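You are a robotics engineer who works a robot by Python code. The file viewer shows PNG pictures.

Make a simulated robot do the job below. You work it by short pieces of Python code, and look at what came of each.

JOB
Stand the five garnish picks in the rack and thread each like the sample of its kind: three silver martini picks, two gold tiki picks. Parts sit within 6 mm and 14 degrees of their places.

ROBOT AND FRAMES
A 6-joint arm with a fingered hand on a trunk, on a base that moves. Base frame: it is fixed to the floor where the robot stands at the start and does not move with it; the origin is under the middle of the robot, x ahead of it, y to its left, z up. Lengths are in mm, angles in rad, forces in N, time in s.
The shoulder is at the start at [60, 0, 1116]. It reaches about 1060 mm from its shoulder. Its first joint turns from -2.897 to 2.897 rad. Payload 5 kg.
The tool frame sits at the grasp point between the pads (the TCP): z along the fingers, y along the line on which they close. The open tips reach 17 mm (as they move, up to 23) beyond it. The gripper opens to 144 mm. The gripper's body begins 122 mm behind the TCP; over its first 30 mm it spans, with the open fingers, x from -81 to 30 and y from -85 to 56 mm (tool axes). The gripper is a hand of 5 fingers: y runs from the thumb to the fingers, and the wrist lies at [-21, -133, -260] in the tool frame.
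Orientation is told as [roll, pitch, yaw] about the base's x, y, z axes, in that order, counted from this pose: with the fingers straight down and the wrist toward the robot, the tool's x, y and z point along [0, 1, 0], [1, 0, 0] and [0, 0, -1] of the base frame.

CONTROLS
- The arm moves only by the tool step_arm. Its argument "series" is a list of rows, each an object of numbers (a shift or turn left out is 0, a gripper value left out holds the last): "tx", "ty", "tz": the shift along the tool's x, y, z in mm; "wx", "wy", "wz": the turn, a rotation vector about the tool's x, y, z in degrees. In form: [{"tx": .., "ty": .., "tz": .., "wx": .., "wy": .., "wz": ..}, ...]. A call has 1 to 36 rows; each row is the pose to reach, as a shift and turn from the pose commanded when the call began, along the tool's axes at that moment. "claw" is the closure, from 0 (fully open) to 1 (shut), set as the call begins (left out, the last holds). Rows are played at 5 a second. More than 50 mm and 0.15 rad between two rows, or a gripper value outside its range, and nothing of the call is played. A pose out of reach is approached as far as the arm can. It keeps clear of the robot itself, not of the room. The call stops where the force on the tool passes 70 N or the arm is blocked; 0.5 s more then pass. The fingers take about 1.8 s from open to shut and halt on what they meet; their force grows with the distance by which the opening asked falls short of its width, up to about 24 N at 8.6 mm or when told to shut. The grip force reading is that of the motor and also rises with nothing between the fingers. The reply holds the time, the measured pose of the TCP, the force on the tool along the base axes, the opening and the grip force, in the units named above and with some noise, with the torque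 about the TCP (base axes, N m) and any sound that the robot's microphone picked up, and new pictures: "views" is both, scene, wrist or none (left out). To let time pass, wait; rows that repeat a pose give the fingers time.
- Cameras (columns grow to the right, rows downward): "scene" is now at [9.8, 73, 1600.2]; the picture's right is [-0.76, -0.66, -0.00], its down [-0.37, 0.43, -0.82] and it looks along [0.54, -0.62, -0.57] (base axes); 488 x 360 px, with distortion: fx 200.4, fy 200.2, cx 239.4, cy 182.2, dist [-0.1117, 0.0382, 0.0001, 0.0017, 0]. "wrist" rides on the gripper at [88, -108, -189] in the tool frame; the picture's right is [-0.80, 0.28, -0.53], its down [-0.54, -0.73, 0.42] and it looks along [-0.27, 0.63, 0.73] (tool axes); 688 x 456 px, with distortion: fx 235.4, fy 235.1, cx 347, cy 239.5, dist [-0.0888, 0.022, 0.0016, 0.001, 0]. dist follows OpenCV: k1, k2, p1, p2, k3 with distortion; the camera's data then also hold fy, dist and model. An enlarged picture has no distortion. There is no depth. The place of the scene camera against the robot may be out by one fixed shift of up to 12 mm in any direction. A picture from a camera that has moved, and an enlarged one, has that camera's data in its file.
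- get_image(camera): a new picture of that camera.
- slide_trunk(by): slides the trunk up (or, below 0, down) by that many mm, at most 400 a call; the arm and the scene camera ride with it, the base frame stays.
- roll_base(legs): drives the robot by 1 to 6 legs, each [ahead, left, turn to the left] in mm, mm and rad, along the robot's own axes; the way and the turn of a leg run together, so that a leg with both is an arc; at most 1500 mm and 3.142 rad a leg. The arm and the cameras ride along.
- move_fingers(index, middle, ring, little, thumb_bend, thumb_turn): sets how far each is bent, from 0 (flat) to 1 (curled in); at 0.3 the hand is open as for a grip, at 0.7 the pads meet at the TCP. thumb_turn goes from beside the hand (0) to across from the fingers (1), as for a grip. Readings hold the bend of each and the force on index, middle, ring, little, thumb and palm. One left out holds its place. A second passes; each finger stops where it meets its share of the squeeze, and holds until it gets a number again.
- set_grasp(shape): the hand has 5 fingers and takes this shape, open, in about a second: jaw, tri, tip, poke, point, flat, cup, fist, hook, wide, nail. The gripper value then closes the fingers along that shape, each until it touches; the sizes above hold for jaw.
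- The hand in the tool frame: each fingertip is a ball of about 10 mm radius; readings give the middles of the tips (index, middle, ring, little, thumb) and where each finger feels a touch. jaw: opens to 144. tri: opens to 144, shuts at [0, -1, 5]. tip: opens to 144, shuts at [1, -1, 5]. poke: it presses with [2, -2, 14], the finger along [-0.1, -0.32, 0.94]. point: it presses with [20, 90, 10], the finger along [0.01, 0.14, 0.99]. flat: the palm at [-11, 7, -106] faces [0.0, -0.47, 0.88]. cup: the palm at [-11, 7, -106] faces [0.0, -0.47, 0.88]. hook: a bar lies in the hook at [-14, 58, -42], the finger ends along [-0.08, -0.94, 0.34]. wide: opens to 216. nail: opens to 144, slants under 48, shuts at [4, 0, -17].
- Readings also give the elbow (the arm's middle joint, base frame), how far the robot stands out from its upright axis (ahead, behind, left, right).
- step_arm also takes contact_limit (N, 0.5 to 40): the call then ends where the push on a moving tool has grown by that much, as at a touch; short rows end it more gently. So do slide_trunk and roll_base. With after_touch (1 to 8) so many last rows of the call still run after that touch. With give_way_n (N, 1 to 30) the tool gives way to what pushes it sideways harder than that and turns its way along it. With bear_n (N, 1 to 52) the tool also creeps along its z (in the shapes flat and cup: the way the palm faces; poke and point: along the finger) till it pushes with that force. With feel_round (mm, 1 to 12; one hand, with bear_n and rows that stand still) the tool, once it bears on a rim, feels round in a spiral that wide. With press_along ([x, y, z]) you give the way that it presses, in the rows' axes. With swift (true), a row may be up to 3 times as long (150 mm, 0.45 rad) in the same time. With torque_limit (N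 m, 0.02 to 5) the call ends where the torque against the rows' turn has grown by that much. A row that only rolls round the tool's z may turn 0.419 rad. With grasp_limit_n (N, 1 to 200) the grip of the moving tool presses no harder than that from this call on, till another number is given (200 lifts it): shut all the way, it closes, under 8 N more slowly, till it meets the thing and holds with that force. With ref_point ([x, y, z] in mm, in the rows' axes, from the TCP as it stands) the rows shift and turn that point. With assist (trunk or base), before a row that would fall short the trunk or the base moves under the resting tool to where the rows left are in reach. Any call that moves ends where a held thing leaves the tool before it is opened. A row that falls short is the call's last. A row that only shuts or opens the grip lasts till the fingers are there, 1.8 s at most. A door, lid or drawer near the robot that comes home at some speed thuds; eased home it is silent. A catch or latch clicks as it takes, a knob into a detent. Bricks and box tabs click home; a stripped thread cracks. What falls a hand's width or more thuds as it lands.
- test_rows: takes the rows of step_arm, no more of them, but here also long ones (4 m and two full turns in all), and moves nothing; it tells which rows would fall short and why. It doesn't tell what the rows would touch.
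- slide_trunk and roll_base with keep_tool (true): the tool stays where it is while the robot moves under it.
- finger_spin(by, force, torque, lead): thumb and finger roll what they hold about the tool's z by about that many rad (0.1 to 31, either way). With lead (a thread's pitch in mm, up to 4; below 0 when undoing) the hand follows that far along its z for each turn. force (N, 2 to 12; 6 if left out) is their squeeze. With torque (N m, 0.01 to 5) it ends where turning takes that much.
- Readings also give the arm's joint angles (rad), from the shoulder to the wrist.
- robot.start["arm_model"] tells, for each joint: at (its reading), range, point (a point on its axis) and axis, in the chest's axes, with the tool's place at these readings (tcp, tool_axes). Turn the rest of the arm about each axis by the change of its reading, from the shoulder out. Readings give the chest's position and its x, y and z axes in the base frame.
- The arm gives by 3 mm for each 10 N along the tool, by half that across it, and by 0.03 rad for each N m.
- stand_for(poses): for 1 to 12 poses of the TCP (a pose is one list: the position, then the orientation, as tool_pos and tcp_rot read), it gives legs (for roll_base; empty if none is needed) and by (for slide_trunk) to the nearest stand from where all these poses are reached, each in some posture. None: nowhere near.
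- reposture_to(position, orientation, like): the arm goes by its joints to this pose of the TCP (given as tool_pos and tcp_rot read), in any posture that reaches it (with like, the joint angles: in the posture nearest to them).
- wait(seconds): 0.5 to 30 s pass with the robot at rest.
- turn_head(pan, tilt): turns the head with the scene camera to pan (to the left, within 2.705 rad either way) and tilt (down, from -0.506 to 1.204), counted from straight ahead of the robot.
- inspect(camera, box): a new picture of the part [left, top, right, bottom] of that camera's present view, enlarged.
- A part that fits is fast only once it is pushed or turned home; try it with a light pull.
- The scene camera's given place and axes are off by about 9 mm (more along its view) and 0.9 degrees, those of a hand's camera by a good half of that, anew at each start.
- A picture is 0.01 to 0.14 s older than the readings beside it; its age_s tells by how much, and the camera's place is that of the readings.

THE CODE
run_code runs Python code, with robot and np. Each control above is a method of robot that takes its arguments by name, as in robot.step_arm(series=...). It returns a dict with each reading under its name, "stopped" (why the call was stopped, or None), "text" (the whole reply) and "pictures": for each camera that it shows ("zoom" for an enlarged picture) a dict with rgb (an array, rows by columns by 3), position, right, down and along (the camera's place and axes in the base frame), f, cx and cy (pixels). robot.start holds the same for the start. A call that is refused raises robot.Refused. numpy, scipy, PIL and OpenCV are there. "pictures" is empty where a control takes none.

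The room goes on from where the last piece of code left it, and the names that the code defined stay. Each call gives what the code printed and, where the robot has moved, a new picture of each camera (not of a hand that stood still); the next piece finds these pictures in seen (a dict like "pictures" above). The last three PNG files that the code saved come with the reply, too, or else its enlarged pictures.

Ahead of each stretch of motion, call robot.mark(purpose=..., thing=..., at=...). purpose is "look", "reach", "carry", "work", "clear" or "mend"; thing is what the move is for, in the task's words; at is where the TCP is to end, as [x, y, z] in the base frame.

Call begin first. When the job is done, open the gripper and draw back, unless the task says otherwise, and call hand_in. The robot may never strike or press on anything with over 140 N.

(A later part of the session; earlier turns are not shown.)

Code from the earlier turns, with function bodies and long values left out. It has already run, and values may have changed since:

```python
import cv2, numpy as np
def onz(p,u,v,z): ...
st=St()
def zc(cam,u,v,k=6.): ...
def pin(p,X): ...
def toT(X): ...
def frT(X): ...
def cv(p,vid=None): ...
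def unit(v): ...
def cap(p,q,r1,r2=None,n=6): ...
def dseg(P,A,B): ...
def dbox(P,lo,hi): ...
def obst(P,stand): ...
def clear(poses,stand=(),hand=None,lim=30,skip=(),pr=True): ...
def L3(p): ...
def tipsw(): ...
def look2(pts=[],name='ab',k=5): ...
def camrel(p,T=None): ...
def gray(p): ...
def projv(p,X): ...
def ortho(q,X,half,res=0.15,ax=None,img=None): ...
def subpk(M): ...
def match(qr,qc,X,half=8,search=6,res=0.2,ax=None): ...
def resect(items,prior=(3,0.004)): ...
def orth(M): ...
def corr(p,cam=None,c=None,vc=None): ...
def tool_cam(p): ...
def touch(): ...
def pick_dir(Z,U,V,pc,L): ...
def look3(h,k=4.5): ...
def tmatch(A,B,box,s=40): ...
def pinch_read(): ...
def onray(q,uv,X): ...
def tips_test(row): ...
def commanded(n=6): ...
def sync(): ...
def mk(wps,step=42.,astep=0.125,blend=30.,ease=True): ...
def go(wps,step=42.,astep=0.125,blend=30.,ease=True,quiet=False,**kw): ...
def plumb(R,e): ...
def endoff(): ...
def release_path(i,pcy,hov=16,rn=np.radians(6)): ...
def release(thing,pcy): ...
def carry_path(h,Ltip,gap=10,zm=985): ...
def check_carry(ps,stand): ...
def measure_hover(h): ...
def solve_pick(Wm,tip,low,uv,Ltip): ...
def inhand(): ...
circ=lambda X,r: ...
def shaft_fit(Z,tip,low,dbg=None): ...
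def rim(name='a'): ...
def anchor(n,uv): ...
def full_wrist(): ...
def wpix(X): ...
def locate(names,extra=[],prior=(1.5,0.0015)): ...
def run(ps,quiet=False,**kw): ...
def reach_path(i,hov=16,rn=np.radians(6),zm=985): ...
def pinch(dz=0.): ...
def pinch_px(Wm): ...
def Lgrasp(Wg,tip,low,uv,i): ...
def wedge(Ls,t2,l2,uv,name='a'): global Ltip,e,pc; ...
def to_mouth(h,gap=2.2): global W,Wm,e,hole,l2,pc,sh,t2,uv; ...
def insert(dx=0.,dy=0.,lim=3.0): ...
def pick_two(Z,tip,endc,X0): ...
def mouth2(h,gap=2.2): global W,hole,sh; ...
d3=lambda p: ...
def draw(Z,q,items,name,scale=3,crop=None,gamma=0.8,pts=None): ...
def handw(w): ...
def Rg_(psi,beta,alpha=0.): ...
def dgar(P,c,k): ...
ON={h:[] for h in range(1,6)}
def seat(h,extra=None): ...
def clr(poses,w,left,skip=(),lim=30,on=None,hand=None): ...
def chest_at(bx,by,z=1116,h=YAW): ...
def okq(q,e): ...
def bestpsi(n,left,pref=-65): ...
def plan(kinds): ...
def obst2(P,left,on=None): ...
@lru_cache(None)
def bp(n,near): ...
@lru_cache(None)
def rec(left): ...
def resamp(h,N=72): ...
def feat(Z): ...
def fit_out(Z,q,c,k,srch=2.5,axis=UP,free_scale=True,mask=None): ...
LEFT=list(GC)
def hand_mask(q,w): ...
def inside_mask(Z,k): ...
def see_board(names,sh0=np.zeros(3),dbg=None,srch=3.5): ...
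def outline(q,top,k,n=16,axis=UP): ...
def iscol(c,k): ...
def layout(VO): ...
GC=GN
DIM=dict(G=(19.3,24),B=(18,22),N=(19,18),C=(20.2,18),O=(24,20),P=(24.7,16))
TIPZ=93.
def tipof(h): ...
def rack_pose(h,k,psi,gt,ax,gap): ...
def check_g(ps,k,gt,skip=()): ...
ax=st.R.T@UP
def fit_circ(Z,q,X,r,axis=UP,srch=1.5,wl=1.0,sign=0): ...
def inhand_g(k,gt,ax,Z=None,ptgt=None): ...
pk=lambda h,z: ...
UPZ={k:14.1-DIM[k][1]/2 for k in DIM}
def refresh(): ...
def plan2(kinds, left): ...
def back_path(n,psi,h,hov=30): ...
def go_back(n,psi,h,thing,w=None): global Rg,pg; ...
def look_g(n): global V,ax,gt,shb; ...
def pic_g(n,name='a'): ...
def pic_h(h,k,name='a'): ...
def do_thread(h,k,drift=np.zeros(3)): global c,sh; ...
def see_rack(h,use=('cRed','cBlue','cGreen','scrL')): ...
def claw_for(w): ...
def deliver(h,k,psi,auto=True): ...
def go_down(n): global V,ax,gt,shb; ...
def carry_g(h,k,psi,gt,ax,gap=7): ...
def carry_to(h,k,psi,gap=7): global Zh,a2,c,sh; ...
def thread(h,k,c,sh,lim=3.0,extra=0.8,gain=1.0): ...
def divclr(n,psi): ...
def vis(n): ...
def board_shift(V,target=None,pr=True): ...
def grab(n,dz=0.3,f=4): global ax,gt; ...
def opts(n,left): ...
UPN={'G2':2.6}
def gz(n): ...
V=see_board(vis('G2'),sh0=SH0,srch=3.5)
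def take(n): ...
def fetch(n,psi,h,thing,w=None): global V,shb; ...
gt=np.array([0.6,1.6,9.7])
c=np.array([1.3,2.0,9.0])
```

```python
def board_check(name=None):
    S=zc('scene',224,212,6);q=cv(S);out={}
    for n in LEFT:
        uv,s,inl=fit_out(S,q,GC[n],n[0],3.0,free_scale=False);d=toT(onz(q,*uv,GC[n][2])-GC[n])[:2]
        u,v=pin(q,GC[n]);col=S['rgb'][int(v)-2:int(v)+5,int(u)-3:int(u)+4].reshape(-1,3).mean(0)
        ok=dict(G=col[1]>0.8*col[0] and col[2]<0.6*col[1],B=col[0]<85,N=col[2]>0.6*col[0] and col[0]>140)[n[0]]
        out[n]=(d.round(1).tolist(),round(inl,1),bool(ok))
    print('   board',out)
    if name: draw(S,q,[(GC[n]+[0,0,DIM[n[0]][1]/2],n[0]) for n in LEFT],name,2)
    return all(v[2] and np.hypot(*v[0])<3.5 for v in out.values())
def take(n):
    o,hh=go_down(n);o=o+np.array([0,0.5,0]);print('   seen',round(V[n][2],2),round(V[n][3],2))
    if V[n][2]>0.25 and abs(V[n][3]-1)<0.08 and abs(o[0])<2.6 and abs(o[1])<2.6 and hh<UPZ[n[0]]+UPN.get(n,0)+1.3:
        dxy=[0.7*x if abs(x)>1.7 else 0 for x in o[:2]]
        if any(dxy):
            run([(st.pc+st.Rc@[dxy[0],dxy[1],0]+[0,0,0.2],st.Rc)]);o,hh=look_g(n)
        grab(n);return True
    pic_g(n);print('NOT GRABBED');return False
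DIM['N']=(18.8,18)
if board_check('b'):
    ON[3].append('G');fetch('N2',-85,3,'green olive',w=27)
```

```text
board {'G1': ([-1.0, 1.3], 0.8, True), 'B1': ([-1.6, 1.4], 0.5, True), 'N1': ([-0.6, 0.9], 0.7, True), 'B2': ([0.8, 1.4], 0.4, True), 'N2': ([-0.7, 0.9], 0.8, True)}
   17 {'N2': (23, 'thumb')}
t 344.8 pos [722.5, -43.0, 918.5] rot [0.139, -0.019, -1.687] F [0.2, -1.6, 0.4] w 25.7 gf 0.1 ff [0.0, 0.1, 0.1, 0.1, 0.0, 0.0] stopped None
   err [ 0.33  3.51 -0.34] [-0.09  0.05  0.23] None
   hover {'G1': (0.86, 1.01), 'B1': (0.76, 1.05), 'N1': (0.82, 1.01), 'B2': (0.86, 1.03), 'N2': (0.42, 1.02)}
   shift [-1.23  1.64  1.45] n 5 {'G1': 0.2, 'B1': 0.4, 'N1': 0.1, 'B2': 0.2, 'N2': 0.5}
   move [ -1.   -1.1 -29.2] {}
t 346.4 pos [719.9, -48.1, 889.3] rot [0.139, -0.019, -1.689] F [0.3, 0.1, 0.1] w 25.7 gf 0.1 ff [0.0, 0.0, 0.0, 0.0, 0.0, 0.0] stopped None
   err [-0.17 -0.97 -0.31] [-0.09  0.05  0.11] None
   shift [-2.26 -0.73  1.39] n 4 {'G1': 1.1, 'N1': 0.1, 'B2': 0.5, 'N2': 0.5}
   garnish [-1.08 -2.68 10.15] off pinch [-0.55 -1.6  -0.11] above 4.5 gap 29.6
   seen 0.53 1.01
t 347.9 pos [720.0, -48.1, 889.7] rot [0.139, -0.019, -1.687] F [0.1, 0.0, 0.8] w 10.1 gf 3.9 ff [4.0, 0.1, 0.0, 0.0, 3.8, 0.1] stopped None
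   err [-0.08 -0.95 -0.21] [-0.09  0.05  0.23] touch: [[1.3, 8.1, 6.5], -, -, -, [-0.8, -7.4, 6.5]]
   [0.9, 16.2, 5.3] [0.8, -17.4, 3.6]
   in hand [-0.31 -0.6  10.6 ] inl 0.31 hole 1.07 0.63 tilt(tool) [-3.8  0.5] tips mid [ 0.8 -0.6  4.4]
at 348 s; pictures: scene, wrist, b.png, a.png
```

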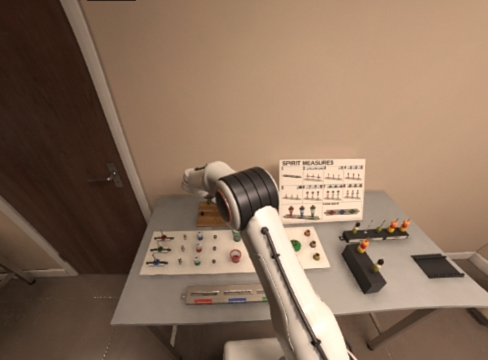

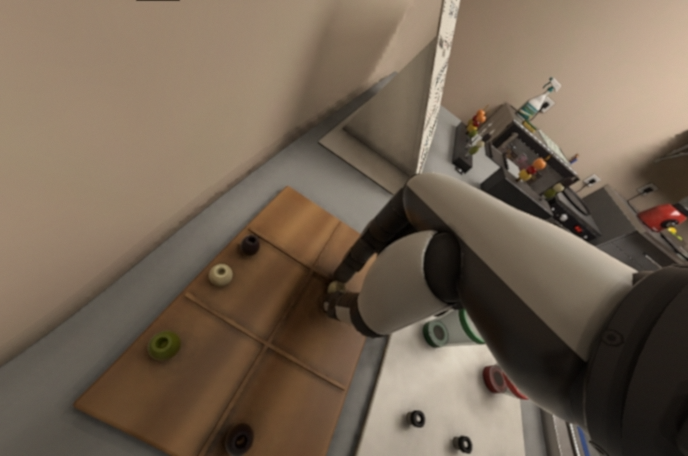

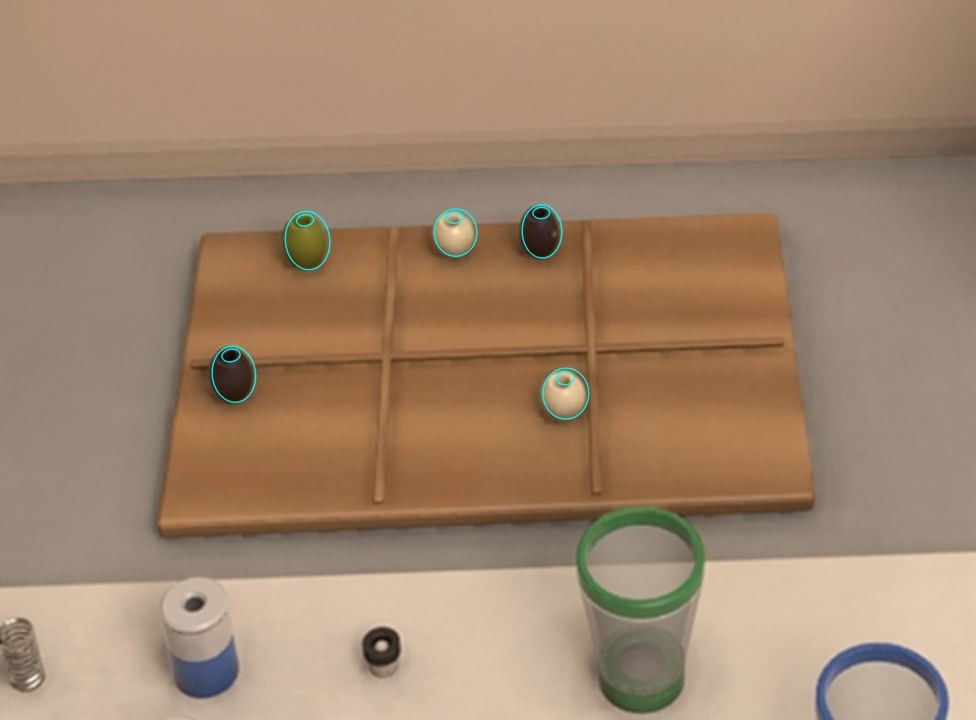

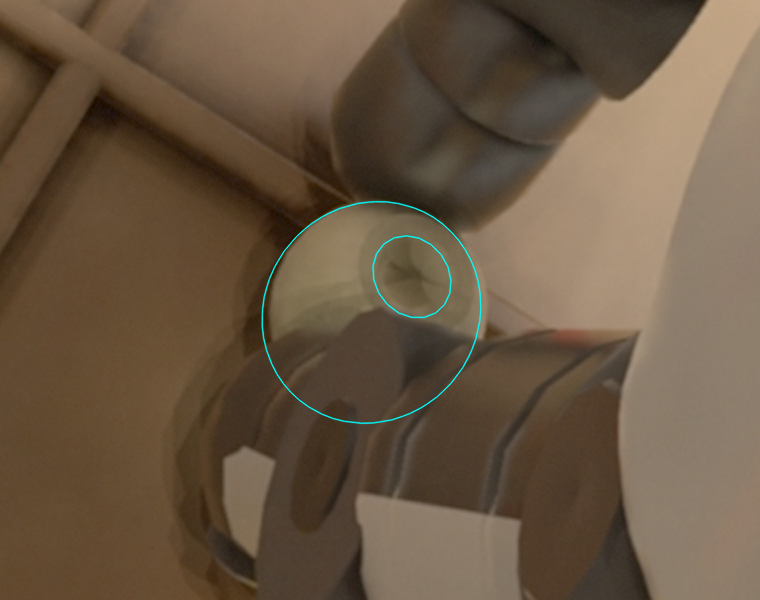

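```python
gt=gt+np.array([-0.4,0.3,0.3]);DIM['N']=(18.5,18)
o=deliver(3,'N',-138)
```

```text
19 {'pick2': (18, 'gar'), 'pick3': (11, 'gar'), 'pick1': (26, 'gar')} {'pick2': (21, 'thumb'), 'pick4': (22, 'index')}
t 353.0 pos [426.6, -651.2, 1003.4] rot [0.141, -0.022, -2.615] F [0.1, -0.3, 0.6] w 9.8 gf 4.0 ff [3.7, 0.0, 0.0, 0.0, 3.7, 0.0] stopped None
   err [-1.99  1.74 -0.9 ] [-0.19  0.09  0.06] touch: [[0.8, 8.2, 8.4], -, -, -, [-1.4, -7.4, 6.6]]
   [0.9, 16.2, 5.3] [0.8, -17.4, 3.6]
   in hand [-0.24 -0.15 10.97] inl 0.46 hole 1.19 0.53 tilt(tool) [-5.9  5.7] tips mid [ 0.8 -0.6  4.4]
   in hand [-0.25 -0.17 10.97] inl 0.5 hole 1.19 0.52 tilt(tool) [-5.8  5.9] tips mid [ 0.8 -0.6  4.4]
   [(2, 0.99, 0.98, [2.4, -3.9]), ('scrR', 0.97, 0.78, [1.4, -3.0])]
   cGreen 0.9 [ 5.69 -6.89]   scrL 0.83 [ 0.19 -2.47]
   shift at tcp [ 0.79  0.52 -0.18] rot [0.04 0.02 0.03] res [-0.14 -0.07  0.24  0.09 -0.64  0.36  0.22 -0.43]
   centre-tip [-1.68  1.01 14.92] true-cmd [-1.2  2.3 -1.1]
   off [-0.18 -0.39 14.92] depth 61.5 {'pick2': (21, 'thumb'), 'pick3': (5, 'thumb')}
t 356.3 pos [427.8, -653.0, 941.5] rot [0.141, -0.022, -2.615] F [-0.2, -0.7, 2.5] w 9.8 gf 4.8 ff [4.2, 0.1, 0.0, 0.0, 4.1, 0.0] stopped None
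   err [-0.63 -0.16 -0.48] [-0.19  0.09  0.06] touch: [[2.0, 8.1, 7.7], -, -, -, [-0.8, -8.4, 6.3]]
   went 62.3 of 61.5 [0.9, 16.2, 5.3] [0.8, -17.4, 3.6]
   [(2, 0.98, 0.95, [1.2, -6.7]), ('scrR', 1.11, 0.57, [2.8, -1.0])]
   cGreen 0.83 [  7.3  -13.58]
   shift at tcp [1.51 0.84 1.29] rot [ 0.01 -0.01  0.04] res [-0.02 -0.11  0.02  0.12]
   in hand [-0.56 -0.17 10.93] inl 0.32 hole 0.97 0.63 tilt(tool) [-0.8  1.4] tips mid [ 0.8 -0.6  4.4]
   centre-seat [0.38 0.03 1.09] true-cmd [0.9 0.7 0.8]
at 356 s; pictures: scene, wrist, a.png, b.png
```

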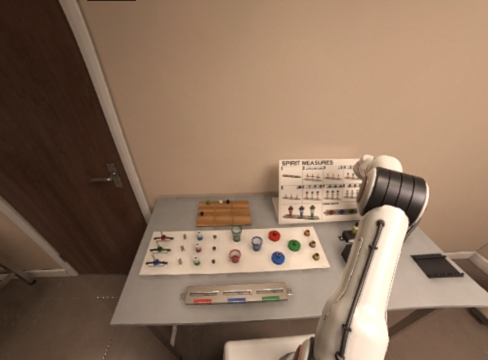

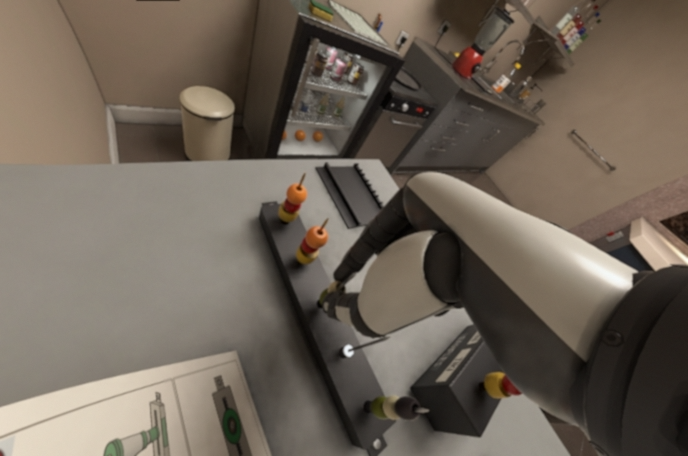

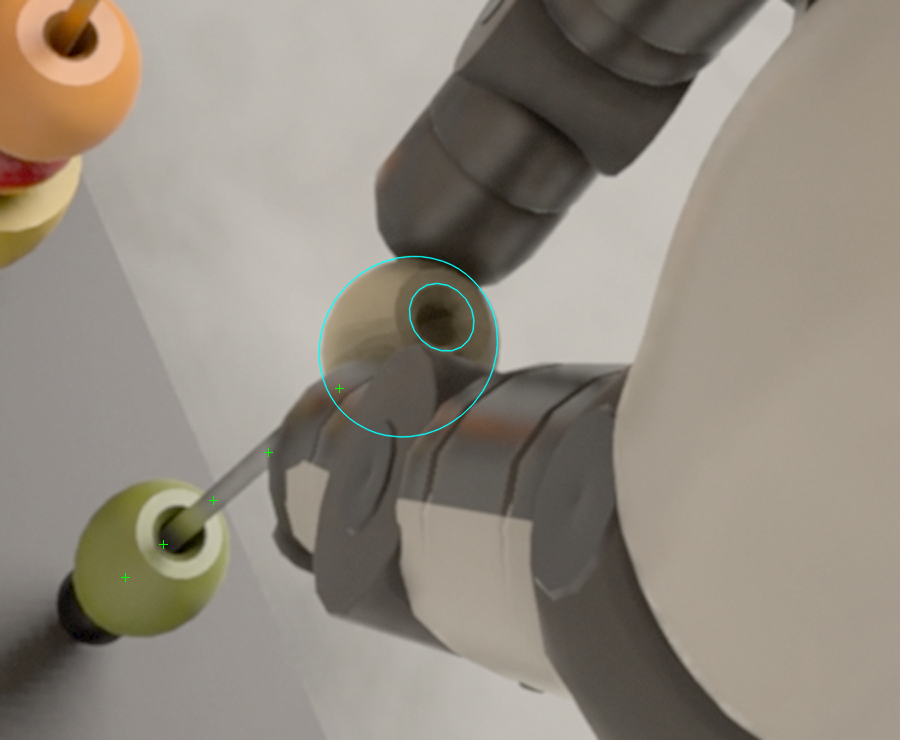

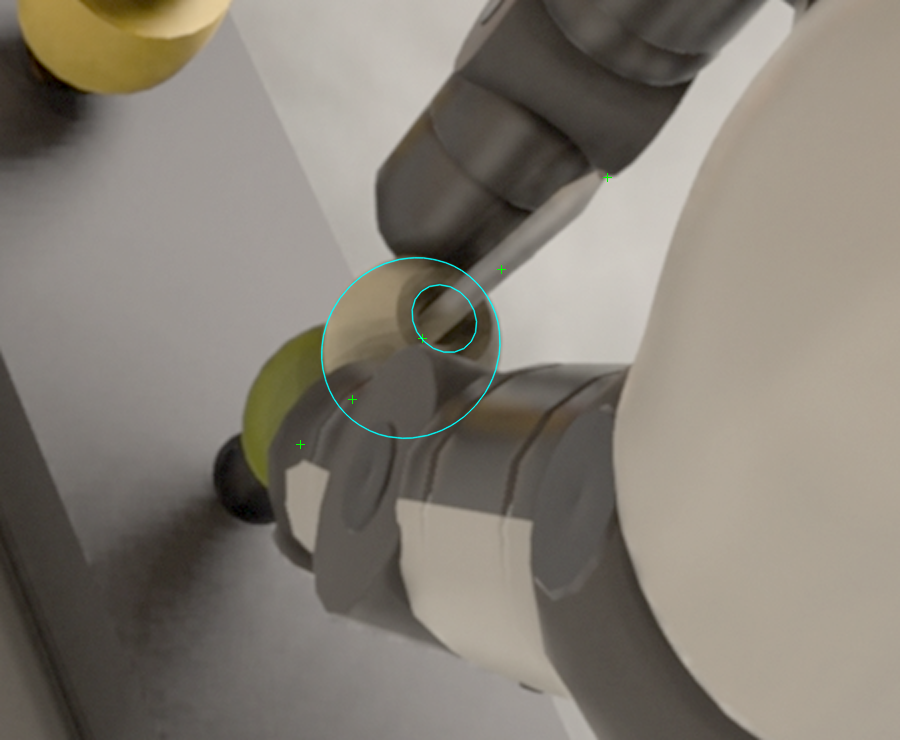

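```python
if board_check():
    ON[3].append('N');fetch('B1',-84,3,'cream onion',w=27)
```

```text
board {'G1': ([-1.1, 1.4], 0.9, True), 'B1': ([-1.5, 1.6], 0.5, True), 'N1': ([-0.5, 1.0], 0.7, True), 'B2': ([-1.1, 1.5], 0.7, True)}
   20 {'B1': (20, 'thumb')}
t 363.6 pos [768.1, 86.2, 917.1] rot [0.143, -0.015, -1.673] F [1.0, 0.4, -0.7] w 26.9 gf 0.0 ff [0.1, 0.0, 0.1, 0.1, 0.0, 0.0] stopped None
   err [ 0.67  2.59 -0.74] [ 0.11 -0.2   0.03] None
   hover {'G1': (0.67, 0.99), 'B1': (0.57, 0.97), 'N1': (0.65, 1.03), 'B2': (0.65, 1.02)}
   shift [-1.87  0.22  0.42] n 4 {'G1': 0.2, 'B1': 0.5, 'N1': 1.2, 'B2': 0.1}
   move [ -0.9  -1.1 -30.1] {}
t 365.9 pos [765.9, 84.4, 886.2] rot [0.142, -0.017, -1.673] F [0.0, 1.1, -1.2] w 26.9 gf 0.1 ff [0.1, 0.1, 0.0, 0.0, 0.3, 0.0] stopped None
   err [-0.24  1.5  -1.58] [ 0.   -0.14  0.03] touch: [-, -, -, -, [-8.9, -26.9, 17.0]]
   shift [-1.8   0.08  0.14] n 4 {'G1': 0.0, 'B1': 0.9, 'N1': 1.3, 'B2': 0.1}
   garnish [-0.46 -1.02  7.4 ] off pinch [ 0.64 -0.08  0.09] above 2.4 gap 29.8
   seen 0.69 0.95
t 368.0 pos [765.0, 81.8, 887.4] rot [0.142, -0.017, -1.673] F [-0.2, -0.1, 0.5] w 14.2 gf 3.6 ff [3.3, 0.0, 0.1, 0.0, 3.4, 0.1] stopped None
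   err [-0.59 -1.22 -0.68] [ 0.   -0.14  0.03] touch: [[-0.2, 2.8, 5.8], -, -, -, [0.5, -14.5, 5.0]]
   [2.0, 11.0, 6.2] [-0.6, -22.5, 4.4]
   in hand [-0.9  -4.14  7.59] inl 0.65 hole 1.02 0.75 tilt(tool) [-3.3 -0.9] tips mid [ 0.7 -5.8  5.3]
at 368 s; pictures: scene, wrist, a.png
```

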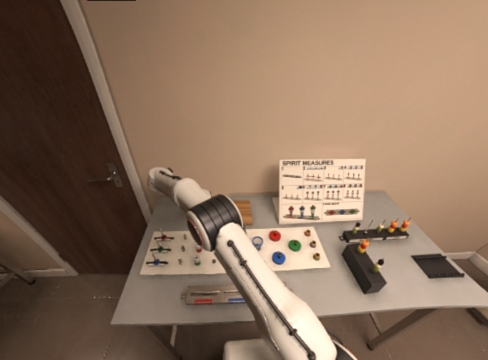

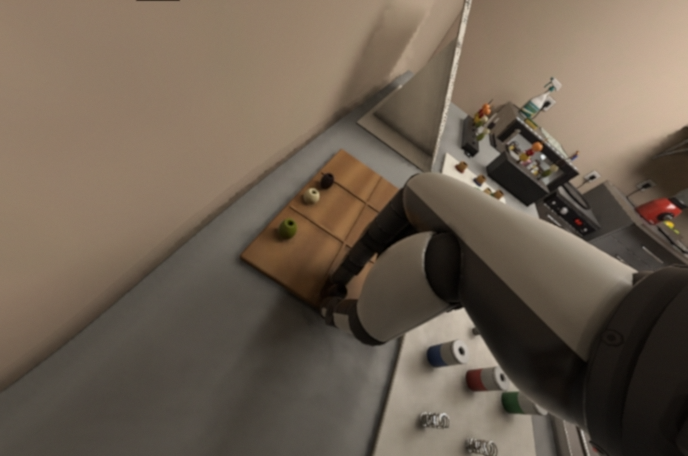

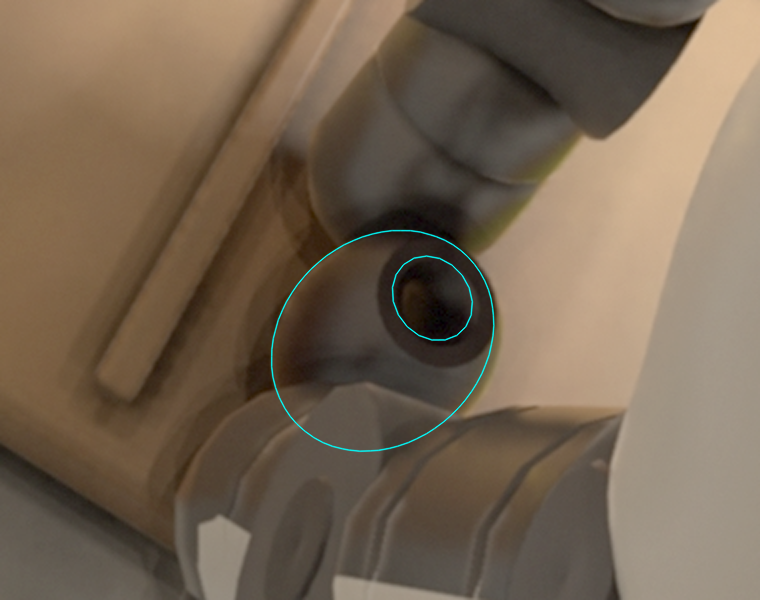

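```python
gt=np.array([-0.7,-3.9,7.9])
o=deliver(3,'B',-132)
```

```text
22 {'pick2': (20, 'gar'), 'pick3': (12, 'gar'), 'pick1': (27, 'gar')} {'pick2': (23, 'thumb'), 'pick4': (21, 'index')}
t 373.6 pos [425.6, -654.4, 1002.9] rot [0.143, -0.02, -2.513] F [-0.4, 0.0, -0.5] w 12.5 gf 4.0 ff [3.9, 0.0, 0.1, 0.0, 4.0, 0.0] stopped None
   err [-0.07  1.43 -0.48] [-0.15  0.11 -0.1 ] touch: [[-0.3, 3.7, 5.6], -, -, -, [1.0, -12.8, 6.3]]
   [1.6, 12.1, 5.3] [0.0, -22.7, 4.3]
   in hand [-0.9  -3.68  7.87] inl 0.58 hole 1.03 0.87 tilt(tool) [-1.6 -0. ] tips mid [ 0.8 -5.3  4.8]
   in hand [-0.88 -3.63  7.88] inl 0.58 hole 1.02 0.83 tilt(tool) [-1.7 -0.2] tips mid [ 0.8 -5.3  4.8]
   [(2, 0.99, 0.97, [0.5, -2.7]), ('scrR', 0.99, 0.68, [0.9, -2.6])]
   cGreen 0.89 [ 2.58 -6.05]
   shift at tcp [0.52 0.7  0.2 ] rot [ 0.04 -0.01  0.  ] res [ 0.01 -0.4   0.06  0.08 -0.08  0.13]
   centre-tip [-0.56  1.27 17.7 ] true-cmd [ 0.5  2.1 -0.3]
   off [-0.05 -0.03 17.7 ] depth 44.3 {'pick3': (1, 'thumb')}
t 376.1 pos [425.7, -655.9, 957.7] rot [0.143, -0.02, -2.515] F [-0.9, -0.3, 1.7] w 12.5 gf 4.2 ff [4.0, 0.1, 0.0, 0.0, 4.2, 0.0] stopped None
   err [ 0.28 -0.05 -0.59] [-0.15  0.11 -0.21] touch: [[0.5, 4.5, 6.0], -, -, -, [1.3, -13.0, 5.5]]
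   went 45.1 of 44.3 [1.6, 12.1, 5.3] [0.0, -22.7, 4.3]
   [(2, 0.99, 0.93, [-1.5, -7.9]), ('scrR', 0.97, 0.47, [-0.3, 2.5])]
   cGreen 0.86 [  1.75 -13.27]
   shift at tcp [0.61 1.48 0.61] rot [ 0.01 -0.01  0.07] res [-0.04 -0.15  0.05  0.18]
   in hand [-0.93 -3.27  7.88] inl 0.57 hole 1.12 0.6 tilt(tool) [-7.5  0.5] tips mid [ 0.8 -5.3  4.8]
   centre-seat [-0.35  0.35 -0.48] true-cmd [0.9 1.4 0. ]
at 376 s; pictures: scene, wrist, a.png, b.png
```

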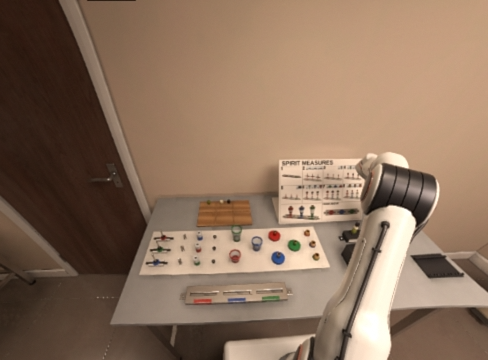

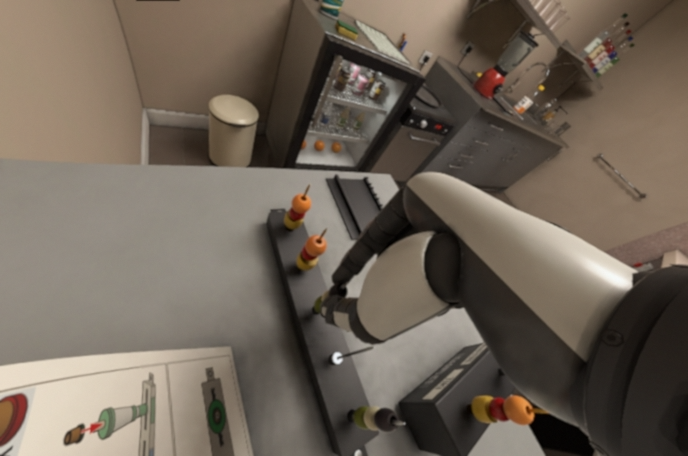

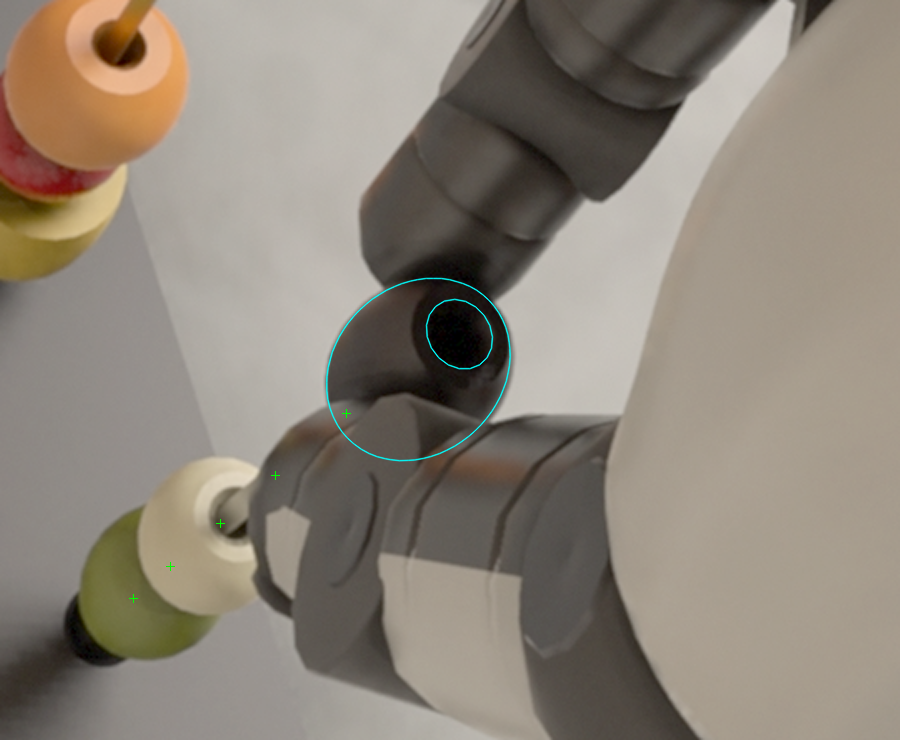

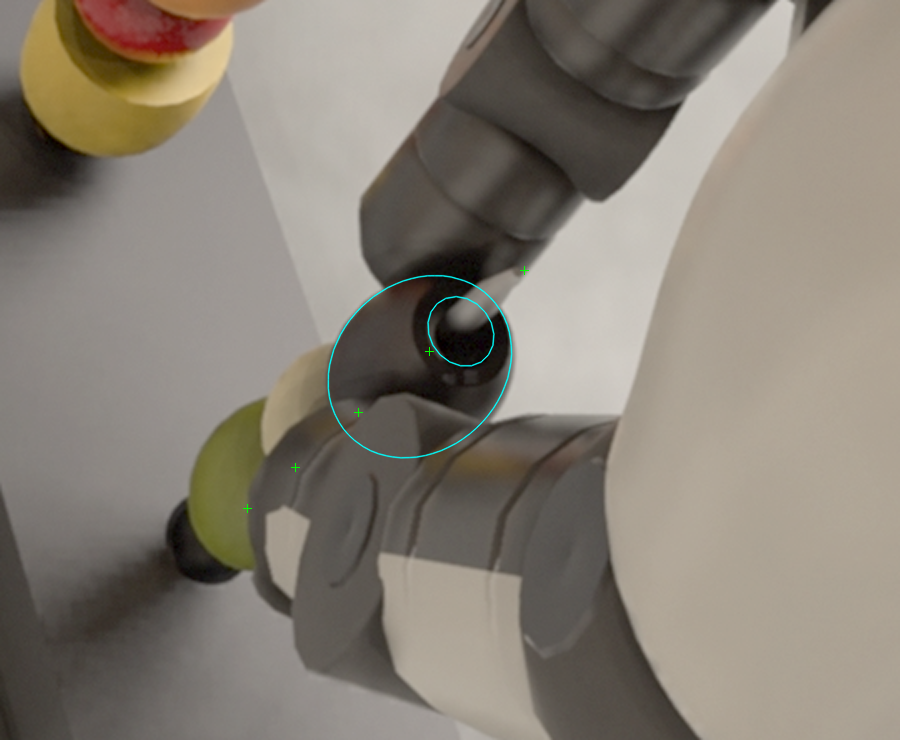

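```python
if board_check():
    ON[3].append('B');fetch('G1',-60,3,'black olive',w=29)
```

```text
board {'G1': ([-0.8, -2.8], 0.9, True), 'N1': ([-0.2, -3.2], 0.6, False), 'B2': ([2.0, -3.1], 0.4, True)}
at 376 s; pictures: 1035_zoom.png
```

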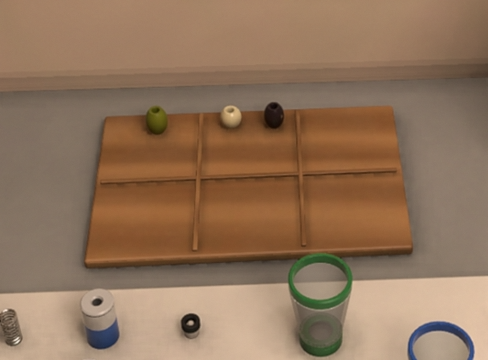

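```python
for n in LEFT: GC[n]=GC[n]+frT([0.25,-4.2,0])
BSH=np.array([0.25,-4.2]);_div=divclr
def divclr(n,psi):
    g=GC[n].copy();GC[n]=g-frT([*BSH,0]);v=_div(n,psi);GC[n]=g;return v
refresh()
for n in LEFT: opts(n,LEFT)
if board_check():
    ON[3].append('B');fetch('G1',-60,3,'black olive',w=29)
```

```text
G1 [(-70, 22, 7), (-60, 25, 9), (-50, 19, 11), (-40, 14, 14), (-30, 10, 18), (-20, 7, 23), (-10, 5, 28), (0, 5, 27), (10, -6, 23)]
N1 [(-80, -2, 0), (-70, 1, 0), (-60, 5, 1), (-50, 10, 4), (-40, 11, 7), (-30, 6, 11), (-20, 3, 16), (-10, 2, 20), (0, 1, 22)]
B2 [(-90, -19, 0), (-80, -1, 0), (-70, 1, 0), (-60, 5, 0), (-50, 9, 0), (-40, 12, 0), (-30, 9, 4), (-20, 6, 8), (-10, 4, 11), (0, 4, 10)]
   board {'G1': ([-1.1, 1.4], 0.9, True), 'N1': ([-0.3, 0.9], 0.7, True), 'B2': ([1.7, 1.0], 0.4, True)}
   20 {'G1': (19, 'thumb'), 'wall': (25, 'index')}
t 383.7 pos [837.5, 39.1, 918.2] rot [0.139, -0.016, -1.258] F [-0.1, -0.6, -0.4] w 29.0 gf 0.1 ff [0.1, 0.0, 0.1, 0.0, 0.1, 0.1] stopped None
   err [-1.4   0.65  0.29] [ 0.06  0.06 -0.19] None
   hover {'G1': (0.46, 0.98)}
   shift [-3.01  1.1   1.03] n 1 {'G1': 0.2}
   move [ -1.4  -0.1 -30.3] {}
t 385.4 pos [836.3, 38.3, 888.0] rot [0.139, -0.016, -1.258] F [0.5, 0.0, 0.6] w 29.0 gf 0.2 ff [0.0, 0.1, 0.1, 0.0, 0.1, 0.0] stopped None
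   err [-1.   -0.3   0.38] [ 0.06  0.06 -0.19] None
   shift [-2.24 -0.14  1.09] n 1 {'G1': 0.1}
   garnish [ 0.56 -1.35  7.32] off pinch [ 0.2  -0.82  0.01] above 2.1 gap 31.2
   seen 0.49 1.01
t 386.9 pos [836.3, 38.2, 887.9] rot [0.139, -0.016, -1.258] F [-0.5, 0.6, -0.5] w 15.4 gf 3.7 ff [4.4, 0.0, 0.0, 0.1, 4.4, 0.0] stopped None
   err [-0.98 -0.4  -0.02] [ 0.06  0.06 -0.19] touch: [[2.4, 9.2, 6.5], -, -, -, [-1.2, -11.4, 5.3]]
   [2.0, 16.2, 6.2] [0.1, -19.5, 3.9]
   in hand [0.57 0.03 7.64] inl 0.51 hole 0.98 0.72 tilt(tool) [-2.9  0.6] tips mid [ 1.  -1.7  5. ]
at 387 s; pictures: scene, wrist, a.png
```

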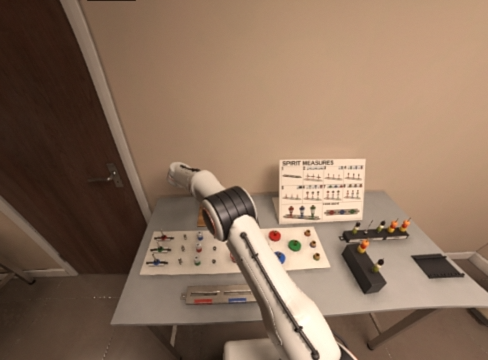

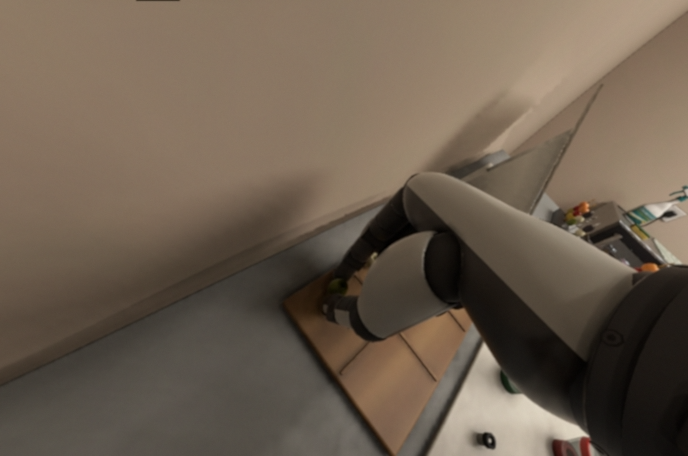

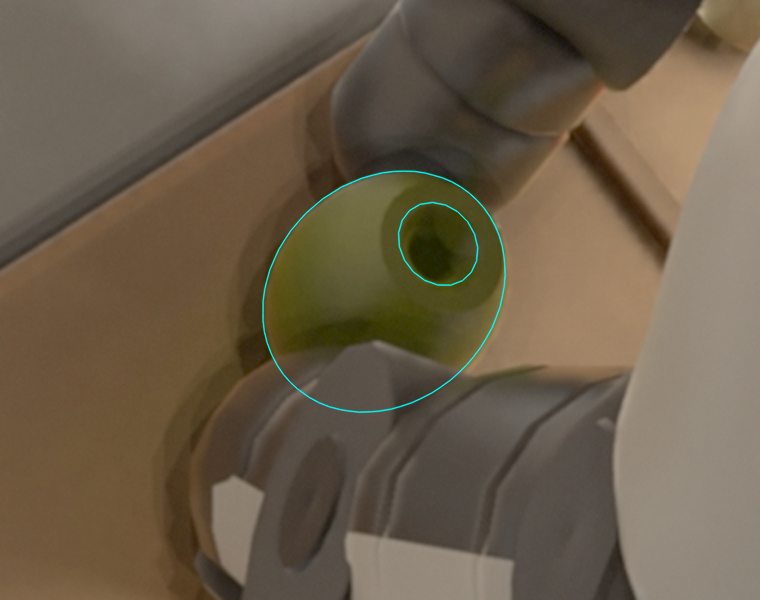

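```python
best=None
for psi in (-130,-134,-138,-142,-146,-150):
    p2,R2=rack_pose(2,'G',psi,gt,ax,7);dn=(tipof(2)[2]+19)-seat(2,'G')[2]
    cl=clr([(p2-[0,0,dn*s],R2) for s in (0,0.5,0.8,1)],28,[],lim=40,skip=('rack','pick2'));print(psi,cl);v=min(x[0] for x in cl.values())
    if best is None or v>best[0]: best=(v,psi)
o=deliver(2,'G',best[1])
```

```text
-130 {'pick1': (7, 'thumb'), 'pick3': (19, 'index'), 'block': (38, 'curl')}
-134 {'pick1': (10, 'thumb'), 'pick3': (21, 'index'), 'block': (36, 'curl')}
-138 {'pick1': (13, 'thumb'), 'pick3': (24, 'index'), 'block': (36, 'curl')}
-142 {'pick1': (16, 'thumb'), 'pick3': (27, 'index'), 'block': (36, 'curl')}
-146 {'pick1': (15, 'curl'), 'pick3': (29, 'index'), 'block': (36, 'curl')}
-150 {'pick1': (12, 'curl'), 'pick3': (31, 'index'), 'block': (35, 'curl')}
   21 {'pick1': (21, 'gar'), 'pick2': (13, 'gar')} {'pick1': (16, 'thumb'), 'pick3': (26, 'index')}
t 392.3 pos [440.9, -592.7, 1002.2] rot [0.138, -0.016, -2.687] F [0.1, 0.1, 0.2] w 14.3 gf 4.1 ff [4.0, 0.0, 0.1, 0.1, 4.0, 0.1] stopped None
   err [-0.39  1.3  -1.69] [ 0.05  0.03 -0.07] touch: [[2.6, 8.9, 6.3], -, -, -, [-1.0, -10.6, 5.4]]
   [2.0, 16.2, 6.2] [0.6, -20.7, 4.3]
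   in hand [1.12 0.26 7.72] inl 0.51 hole 1.15 0.58 tilt(tool) [-5.8  1.7] tips mid [ 1.3 -2.2  5.2]
   in hand [1.13 0.26 7.73] inl 0.54 hole 1.16 0.58 tilt(tool) [-5.8  1.9] tips mid [ 1.3 -2.2  5.2]
   [(2, 0.99, 0.95, [3.5, -4.1]), ('scrR', 0.95, 0.73, [2.1, -3.2])]
   cBlue 0.99 [ 4.73 -7.7 ]   cGreen 0.84 [ 6.27 -6.91]   scrL 0.87 [ 2.15 -1.26]
   shift at tcp [ 1.25  0.59 -0.12] rot [ 0.04  0.01 -0.01] res [-0.04 -0.22  0.34  0.1   0.02  0.15 -0.32  0.22  0.01 -1.09]
   centre-tip [ 0.34  0.5  17.17] true-cmd [ 0.9  1.9 -1.8]
   off [ 0.55 -0.61 17.17] depth 84.8 {'pick1': (15, 'thumb'), 'pick2': (5, 'thumb')}
t 396.5 pos [439.9, -592.3, 917.6] rot [0.136, -0.016, -2.687] F [-0.2, -0.2, -0.6] w 14.3 gf 3.9 ff [4.0, 0.0, 0.1, 0.0, 4.1, 0.1] stopped None
   err [-0.91  0.87 -0.72] [ 0.15  0.08 -0.07] touch: [[2.9, 8.5, 5.6], -, -, -, [-0.6, -10.4, 5.3]]
   went 85.6 of 84.8 [2.0, 16.2, 6.2] [0.6, -20.7, 4.3]
   [(2, 1.21, 0.48, [7.2, 3.8]), ('scrR', 0.98, 0.48, [0.5, -1.6])]
   cBlue 0.95 [  7.64 -13.77]   cGreen 0.82 [ 10.44 -11.25]   scrL 0.84 [ 1.18 -3.06]
   shift at tcp [1.77 0.14 0.92] rot [0.   0.01 0.31] res [-0.02  0.03 -0.03  0.16  0.04 -0.22]
   in hand [0.99 0.25 7.71] inl 0.47 hole 1.01 0.6 tilt(tool) [ 0.1 -2.9] tips mid [ 1.3 -2.2  5.2]
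   centre-seat [-0.27  0.38  1.21] true-cmd [0.9 1.  0.2]
at 396 s; pictures: scene, wrist, a.png, b.png
```

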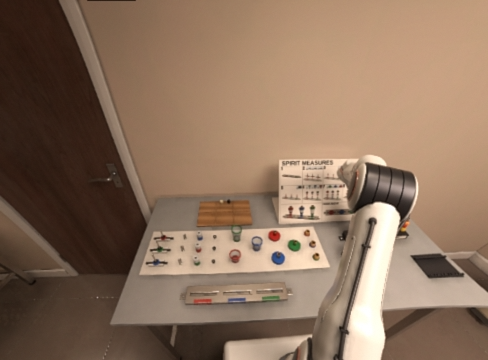

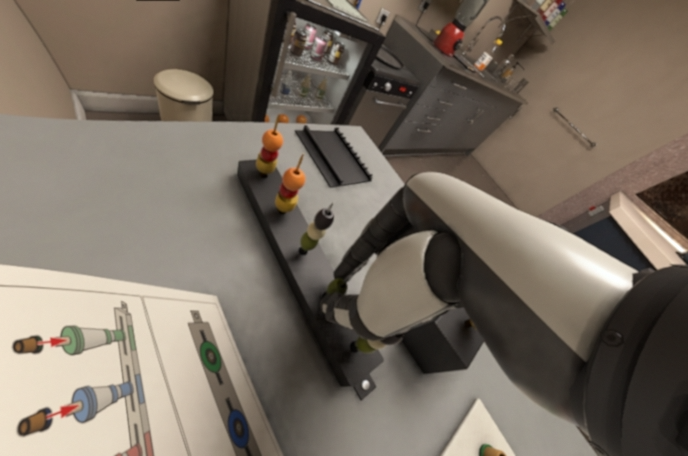

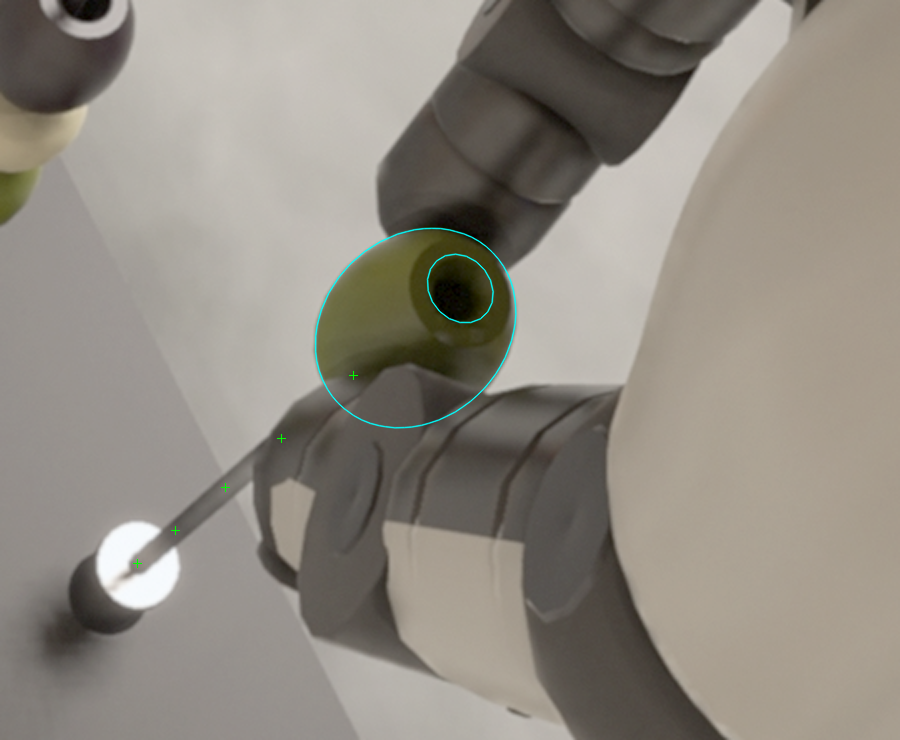

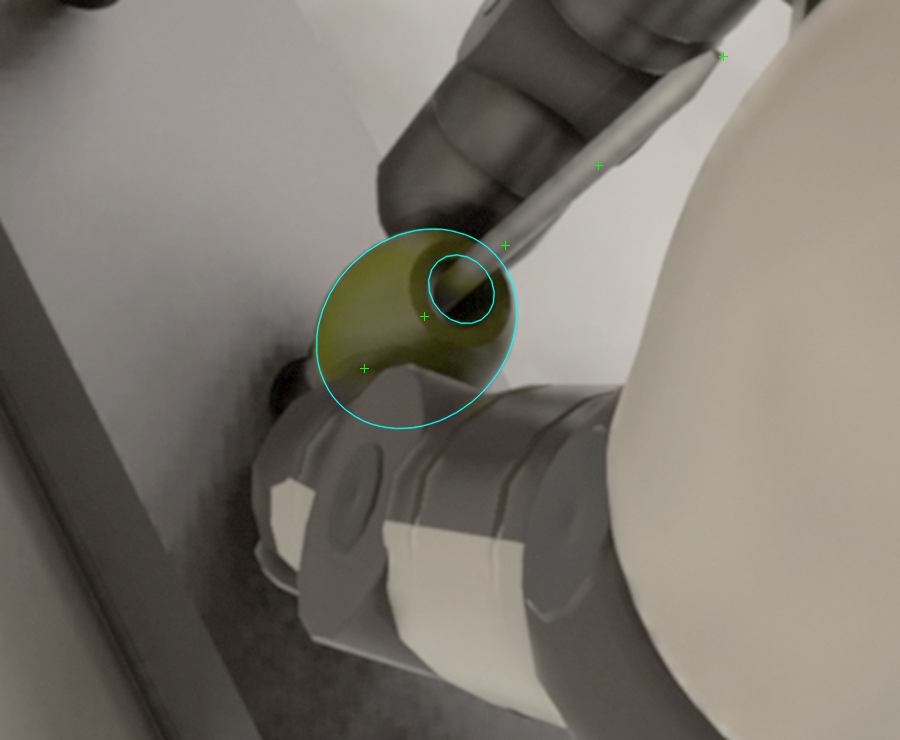

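```python
UPN['N1']=0.2
if board_check():
    ON[2].append('G');fetch('N1',-47,2,'green olive',w=26.5)
```

```text
board {'N1': ([-0.2, 1.0], 0.6, True), 'B2': ([-0.6, 1.5], 0.8, True)}
   18 {'N1': (23, 'thumb'), 'wall': (14, 'index'), 'B2': (25, 'index')}
t 403.6 pos [830.1, -25.8, 920.4] rot [0.14, -0.016, -1.03] F [0.1, 0.8, -0.6] w 26.2 gf 0.1 ff [0.1, 0.0, 0.0, 0.0, 0.0, 0.0] stopped None
   err [0.52 0.55 1.36] [ 0.07  0.02 -0.13] None
   hover {'N1': (0.43, 1.01)}
   shift [-0.8   0.68  1.04] n 1 {'N1': 0.1}
   move [ -1.1  -0.1 -31.2] {'wall': (15, 'index'), 'B2': (10, 'index')}
!! stopped in row 5: the force on the tool changed by as much as was asked; the commanded pose now lies on the row's line, as far along as the tool got
t 405.8 pos [827.4, -25.7, 888.4] rot [0.14, -0.014, -1.03] F [-1.0, -0.3, 1.2] w 26.3 gf 0.2 ff [0.0, 0.0, 0.0, 0.0, 1.2, 0.1] stopped stopped in row 5: the force on the tool changed by as much as was asked; the commanded pose now lies on the row's line, as far along as the tool got
   err [-0.49 -0.01  0.27] [ 0.16  0.12 -0.07] touch: [-, -, -, -, [-3.0, -27.9, 15.7]]
   shift [-1.67  1.25  0.99] n 1 {'N1': 0.1}
   garnish [ 1.05 -1.79  9.98] off pinch [ 1.59 -1.07  0.21] above 5.0 gap 29.1
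   seen 0.68 1.03
t 407.1 pos [827.3, -25.5, 888.5] rot [0.14, -0.016, -1.03] F [0.0, -1.0, 0.5] w 10.0 gf 3.9 ff [5.0, 0.1, 0.1, 0.1, 5.2, 0.0] stopped None
   err [-0.63  0.17  0.07] [ 0.06  0.06 -0.07] touch: [[0.3, 8.4, 7.5], -, -, -, [1.4, -7.7, 5.4]]
   [1.0, 16.7, 6.2] [0.3, -16.8, 5.0]
   in hand [ 0.9   0.1  10.29] inl 0.53 hole 0.91 0.77 tilt(tool) [-2.5 -1.4] tips mid [ 0.6 -0.1  5.6]
at 407 s; pictures: scene, wrist, a.png
```

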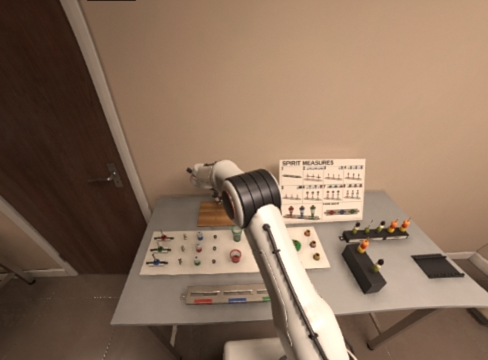

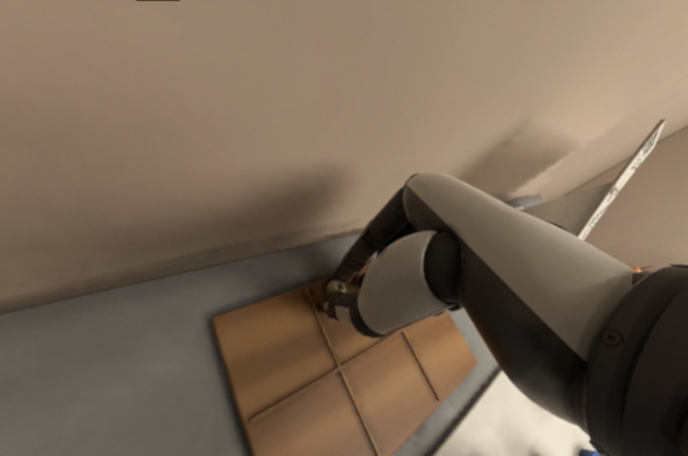

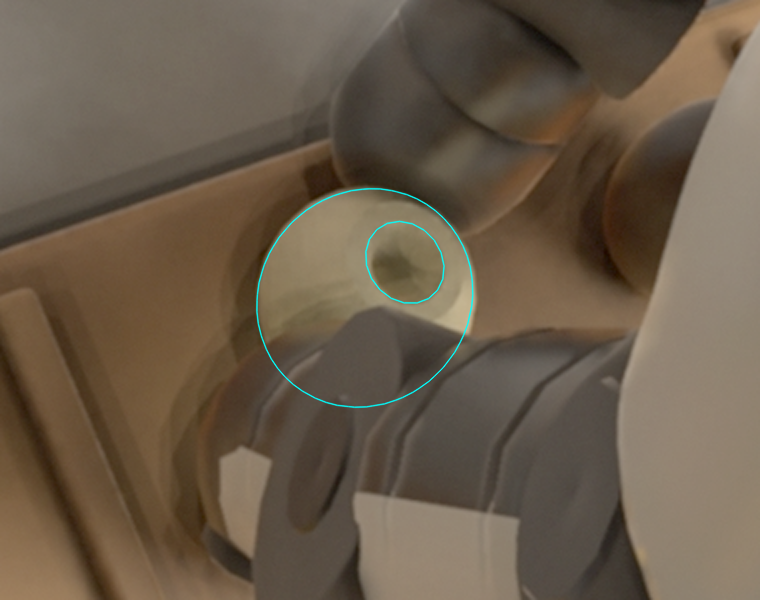

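```python
gt=gt+np.array([-0.2,0.2,0.3]);SLOW=True
o=deliver(2,'N',-140);SLOW=False
```

```text
22 {'pick1': (18, 'gar'), 'pick2': (11, 'gar')} {'pick1': (19, 'thumb'), 'pick3': (26, 'index')}
t 412.7 pos [441.6, -593.0, 1006.1] rot [0.143, -0.013, -2.653] F [0.6, 0.3, 0.0] w 9.8 gf 3.6 ff [5.1, 0.1, 0.0, 0.0, 5.0, 0.0] stopped None
   err [0.53 0.56 2.31] [-0.12 -0.13 -0.12] touch: [[-0.2, 7.9, 7.4], -, -, -, [0.4, -7.8, 5.6]]
   [1.0, 16.7, 6.2] [0.3, -16.8, 5.0]
   in hand [ 0.88  0.33 10.61] inl 0.46 hole 1.24 0.53 tilt(tool) [-6.6  4.8] tips mid [ 0.6 -0.1  5.6]
   in hand [ 1.19  0.5  10.66] inl 0.51 hole 0.84 0.6 tilt(tool) [ 2.5 -2.1] tips mid [ 0.6 -0.1  5.6]
   [('scrR', 1.37, 0.53, [3.2, -0.8])]
   cBlue 0.98 [ 2.97 -7.81]   cGreen 0.84 [ 4.44 -7.73]   scrL 0.87 [ 1.92 -1.69]
   shift at tcp [ 1.22  0.32 -0.4 ] rot [-0.01 -0.    0.32] res [ 0.    0.09  0.01  0.1  -0.02 -0.25]
   centre-tip [ 1.28 -0.45 17.92] true-cmd [1.8 0.9 1.9]
   off [ 0.95 -0.82 17.92] depth 64.5 {'pick1': (18, 'thumb'), 'pick2': (5, 'thumb')}
!! stopped in row 11: the force on the tool changed by as much as was asked; the commanded pose now lies on the row's line, as far along as the tool got
t 416.4 pos [440.1, -592.3, 941.0] rot [0.141, -0.013, -2.653] F [0.6, 0.6, -0.6] w 9.9 gf 3.7 ff [5.4, 0.0, 0.1, 0.0, 5.2, 0.1] stopped stopped in row 11: the force on the tool changed by as much as was asked; the commanded pose now lies on the row's line, as far along as the tool got
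   err [-0.81  0.15  0.48] [-0.07 -0.06 -0.18] touch: [[0.0, 8.4, 7.7], -, -, -, [0.7, -7.5, 5.6]]
   went 63.3 of 64.5 [1.0, 16.7, 6.2] [0.3, -16.8, 5.0]
   [('scrR', 1.62, 0.4, [2.6, -1.0])]
   cBlue 0.96 [  4.76 -12.49]   cGreen 0.83 [  6.86 -10.6 ]   scrL 0.86 [ 0.25 -3.01]
   shift at tcp [1.43 0.47 0.69] rot [0.   0.01 0.32] res [-0.04  0.07  0.    0.13  0.04 -0.27]
   in hand [ 1.03  0.4  10.63] inl 0.39 hole 0.84 0.52 tilt(tool) [-4.8 -1.1] tips mid [ 0.6 -0.1  5.6]
   centre-seat [-0.17  0.29  0.51] true-cmd [0.6 0.6 1.2]
at 416 s; pictures: scene, wrist, a.png, b.png
```

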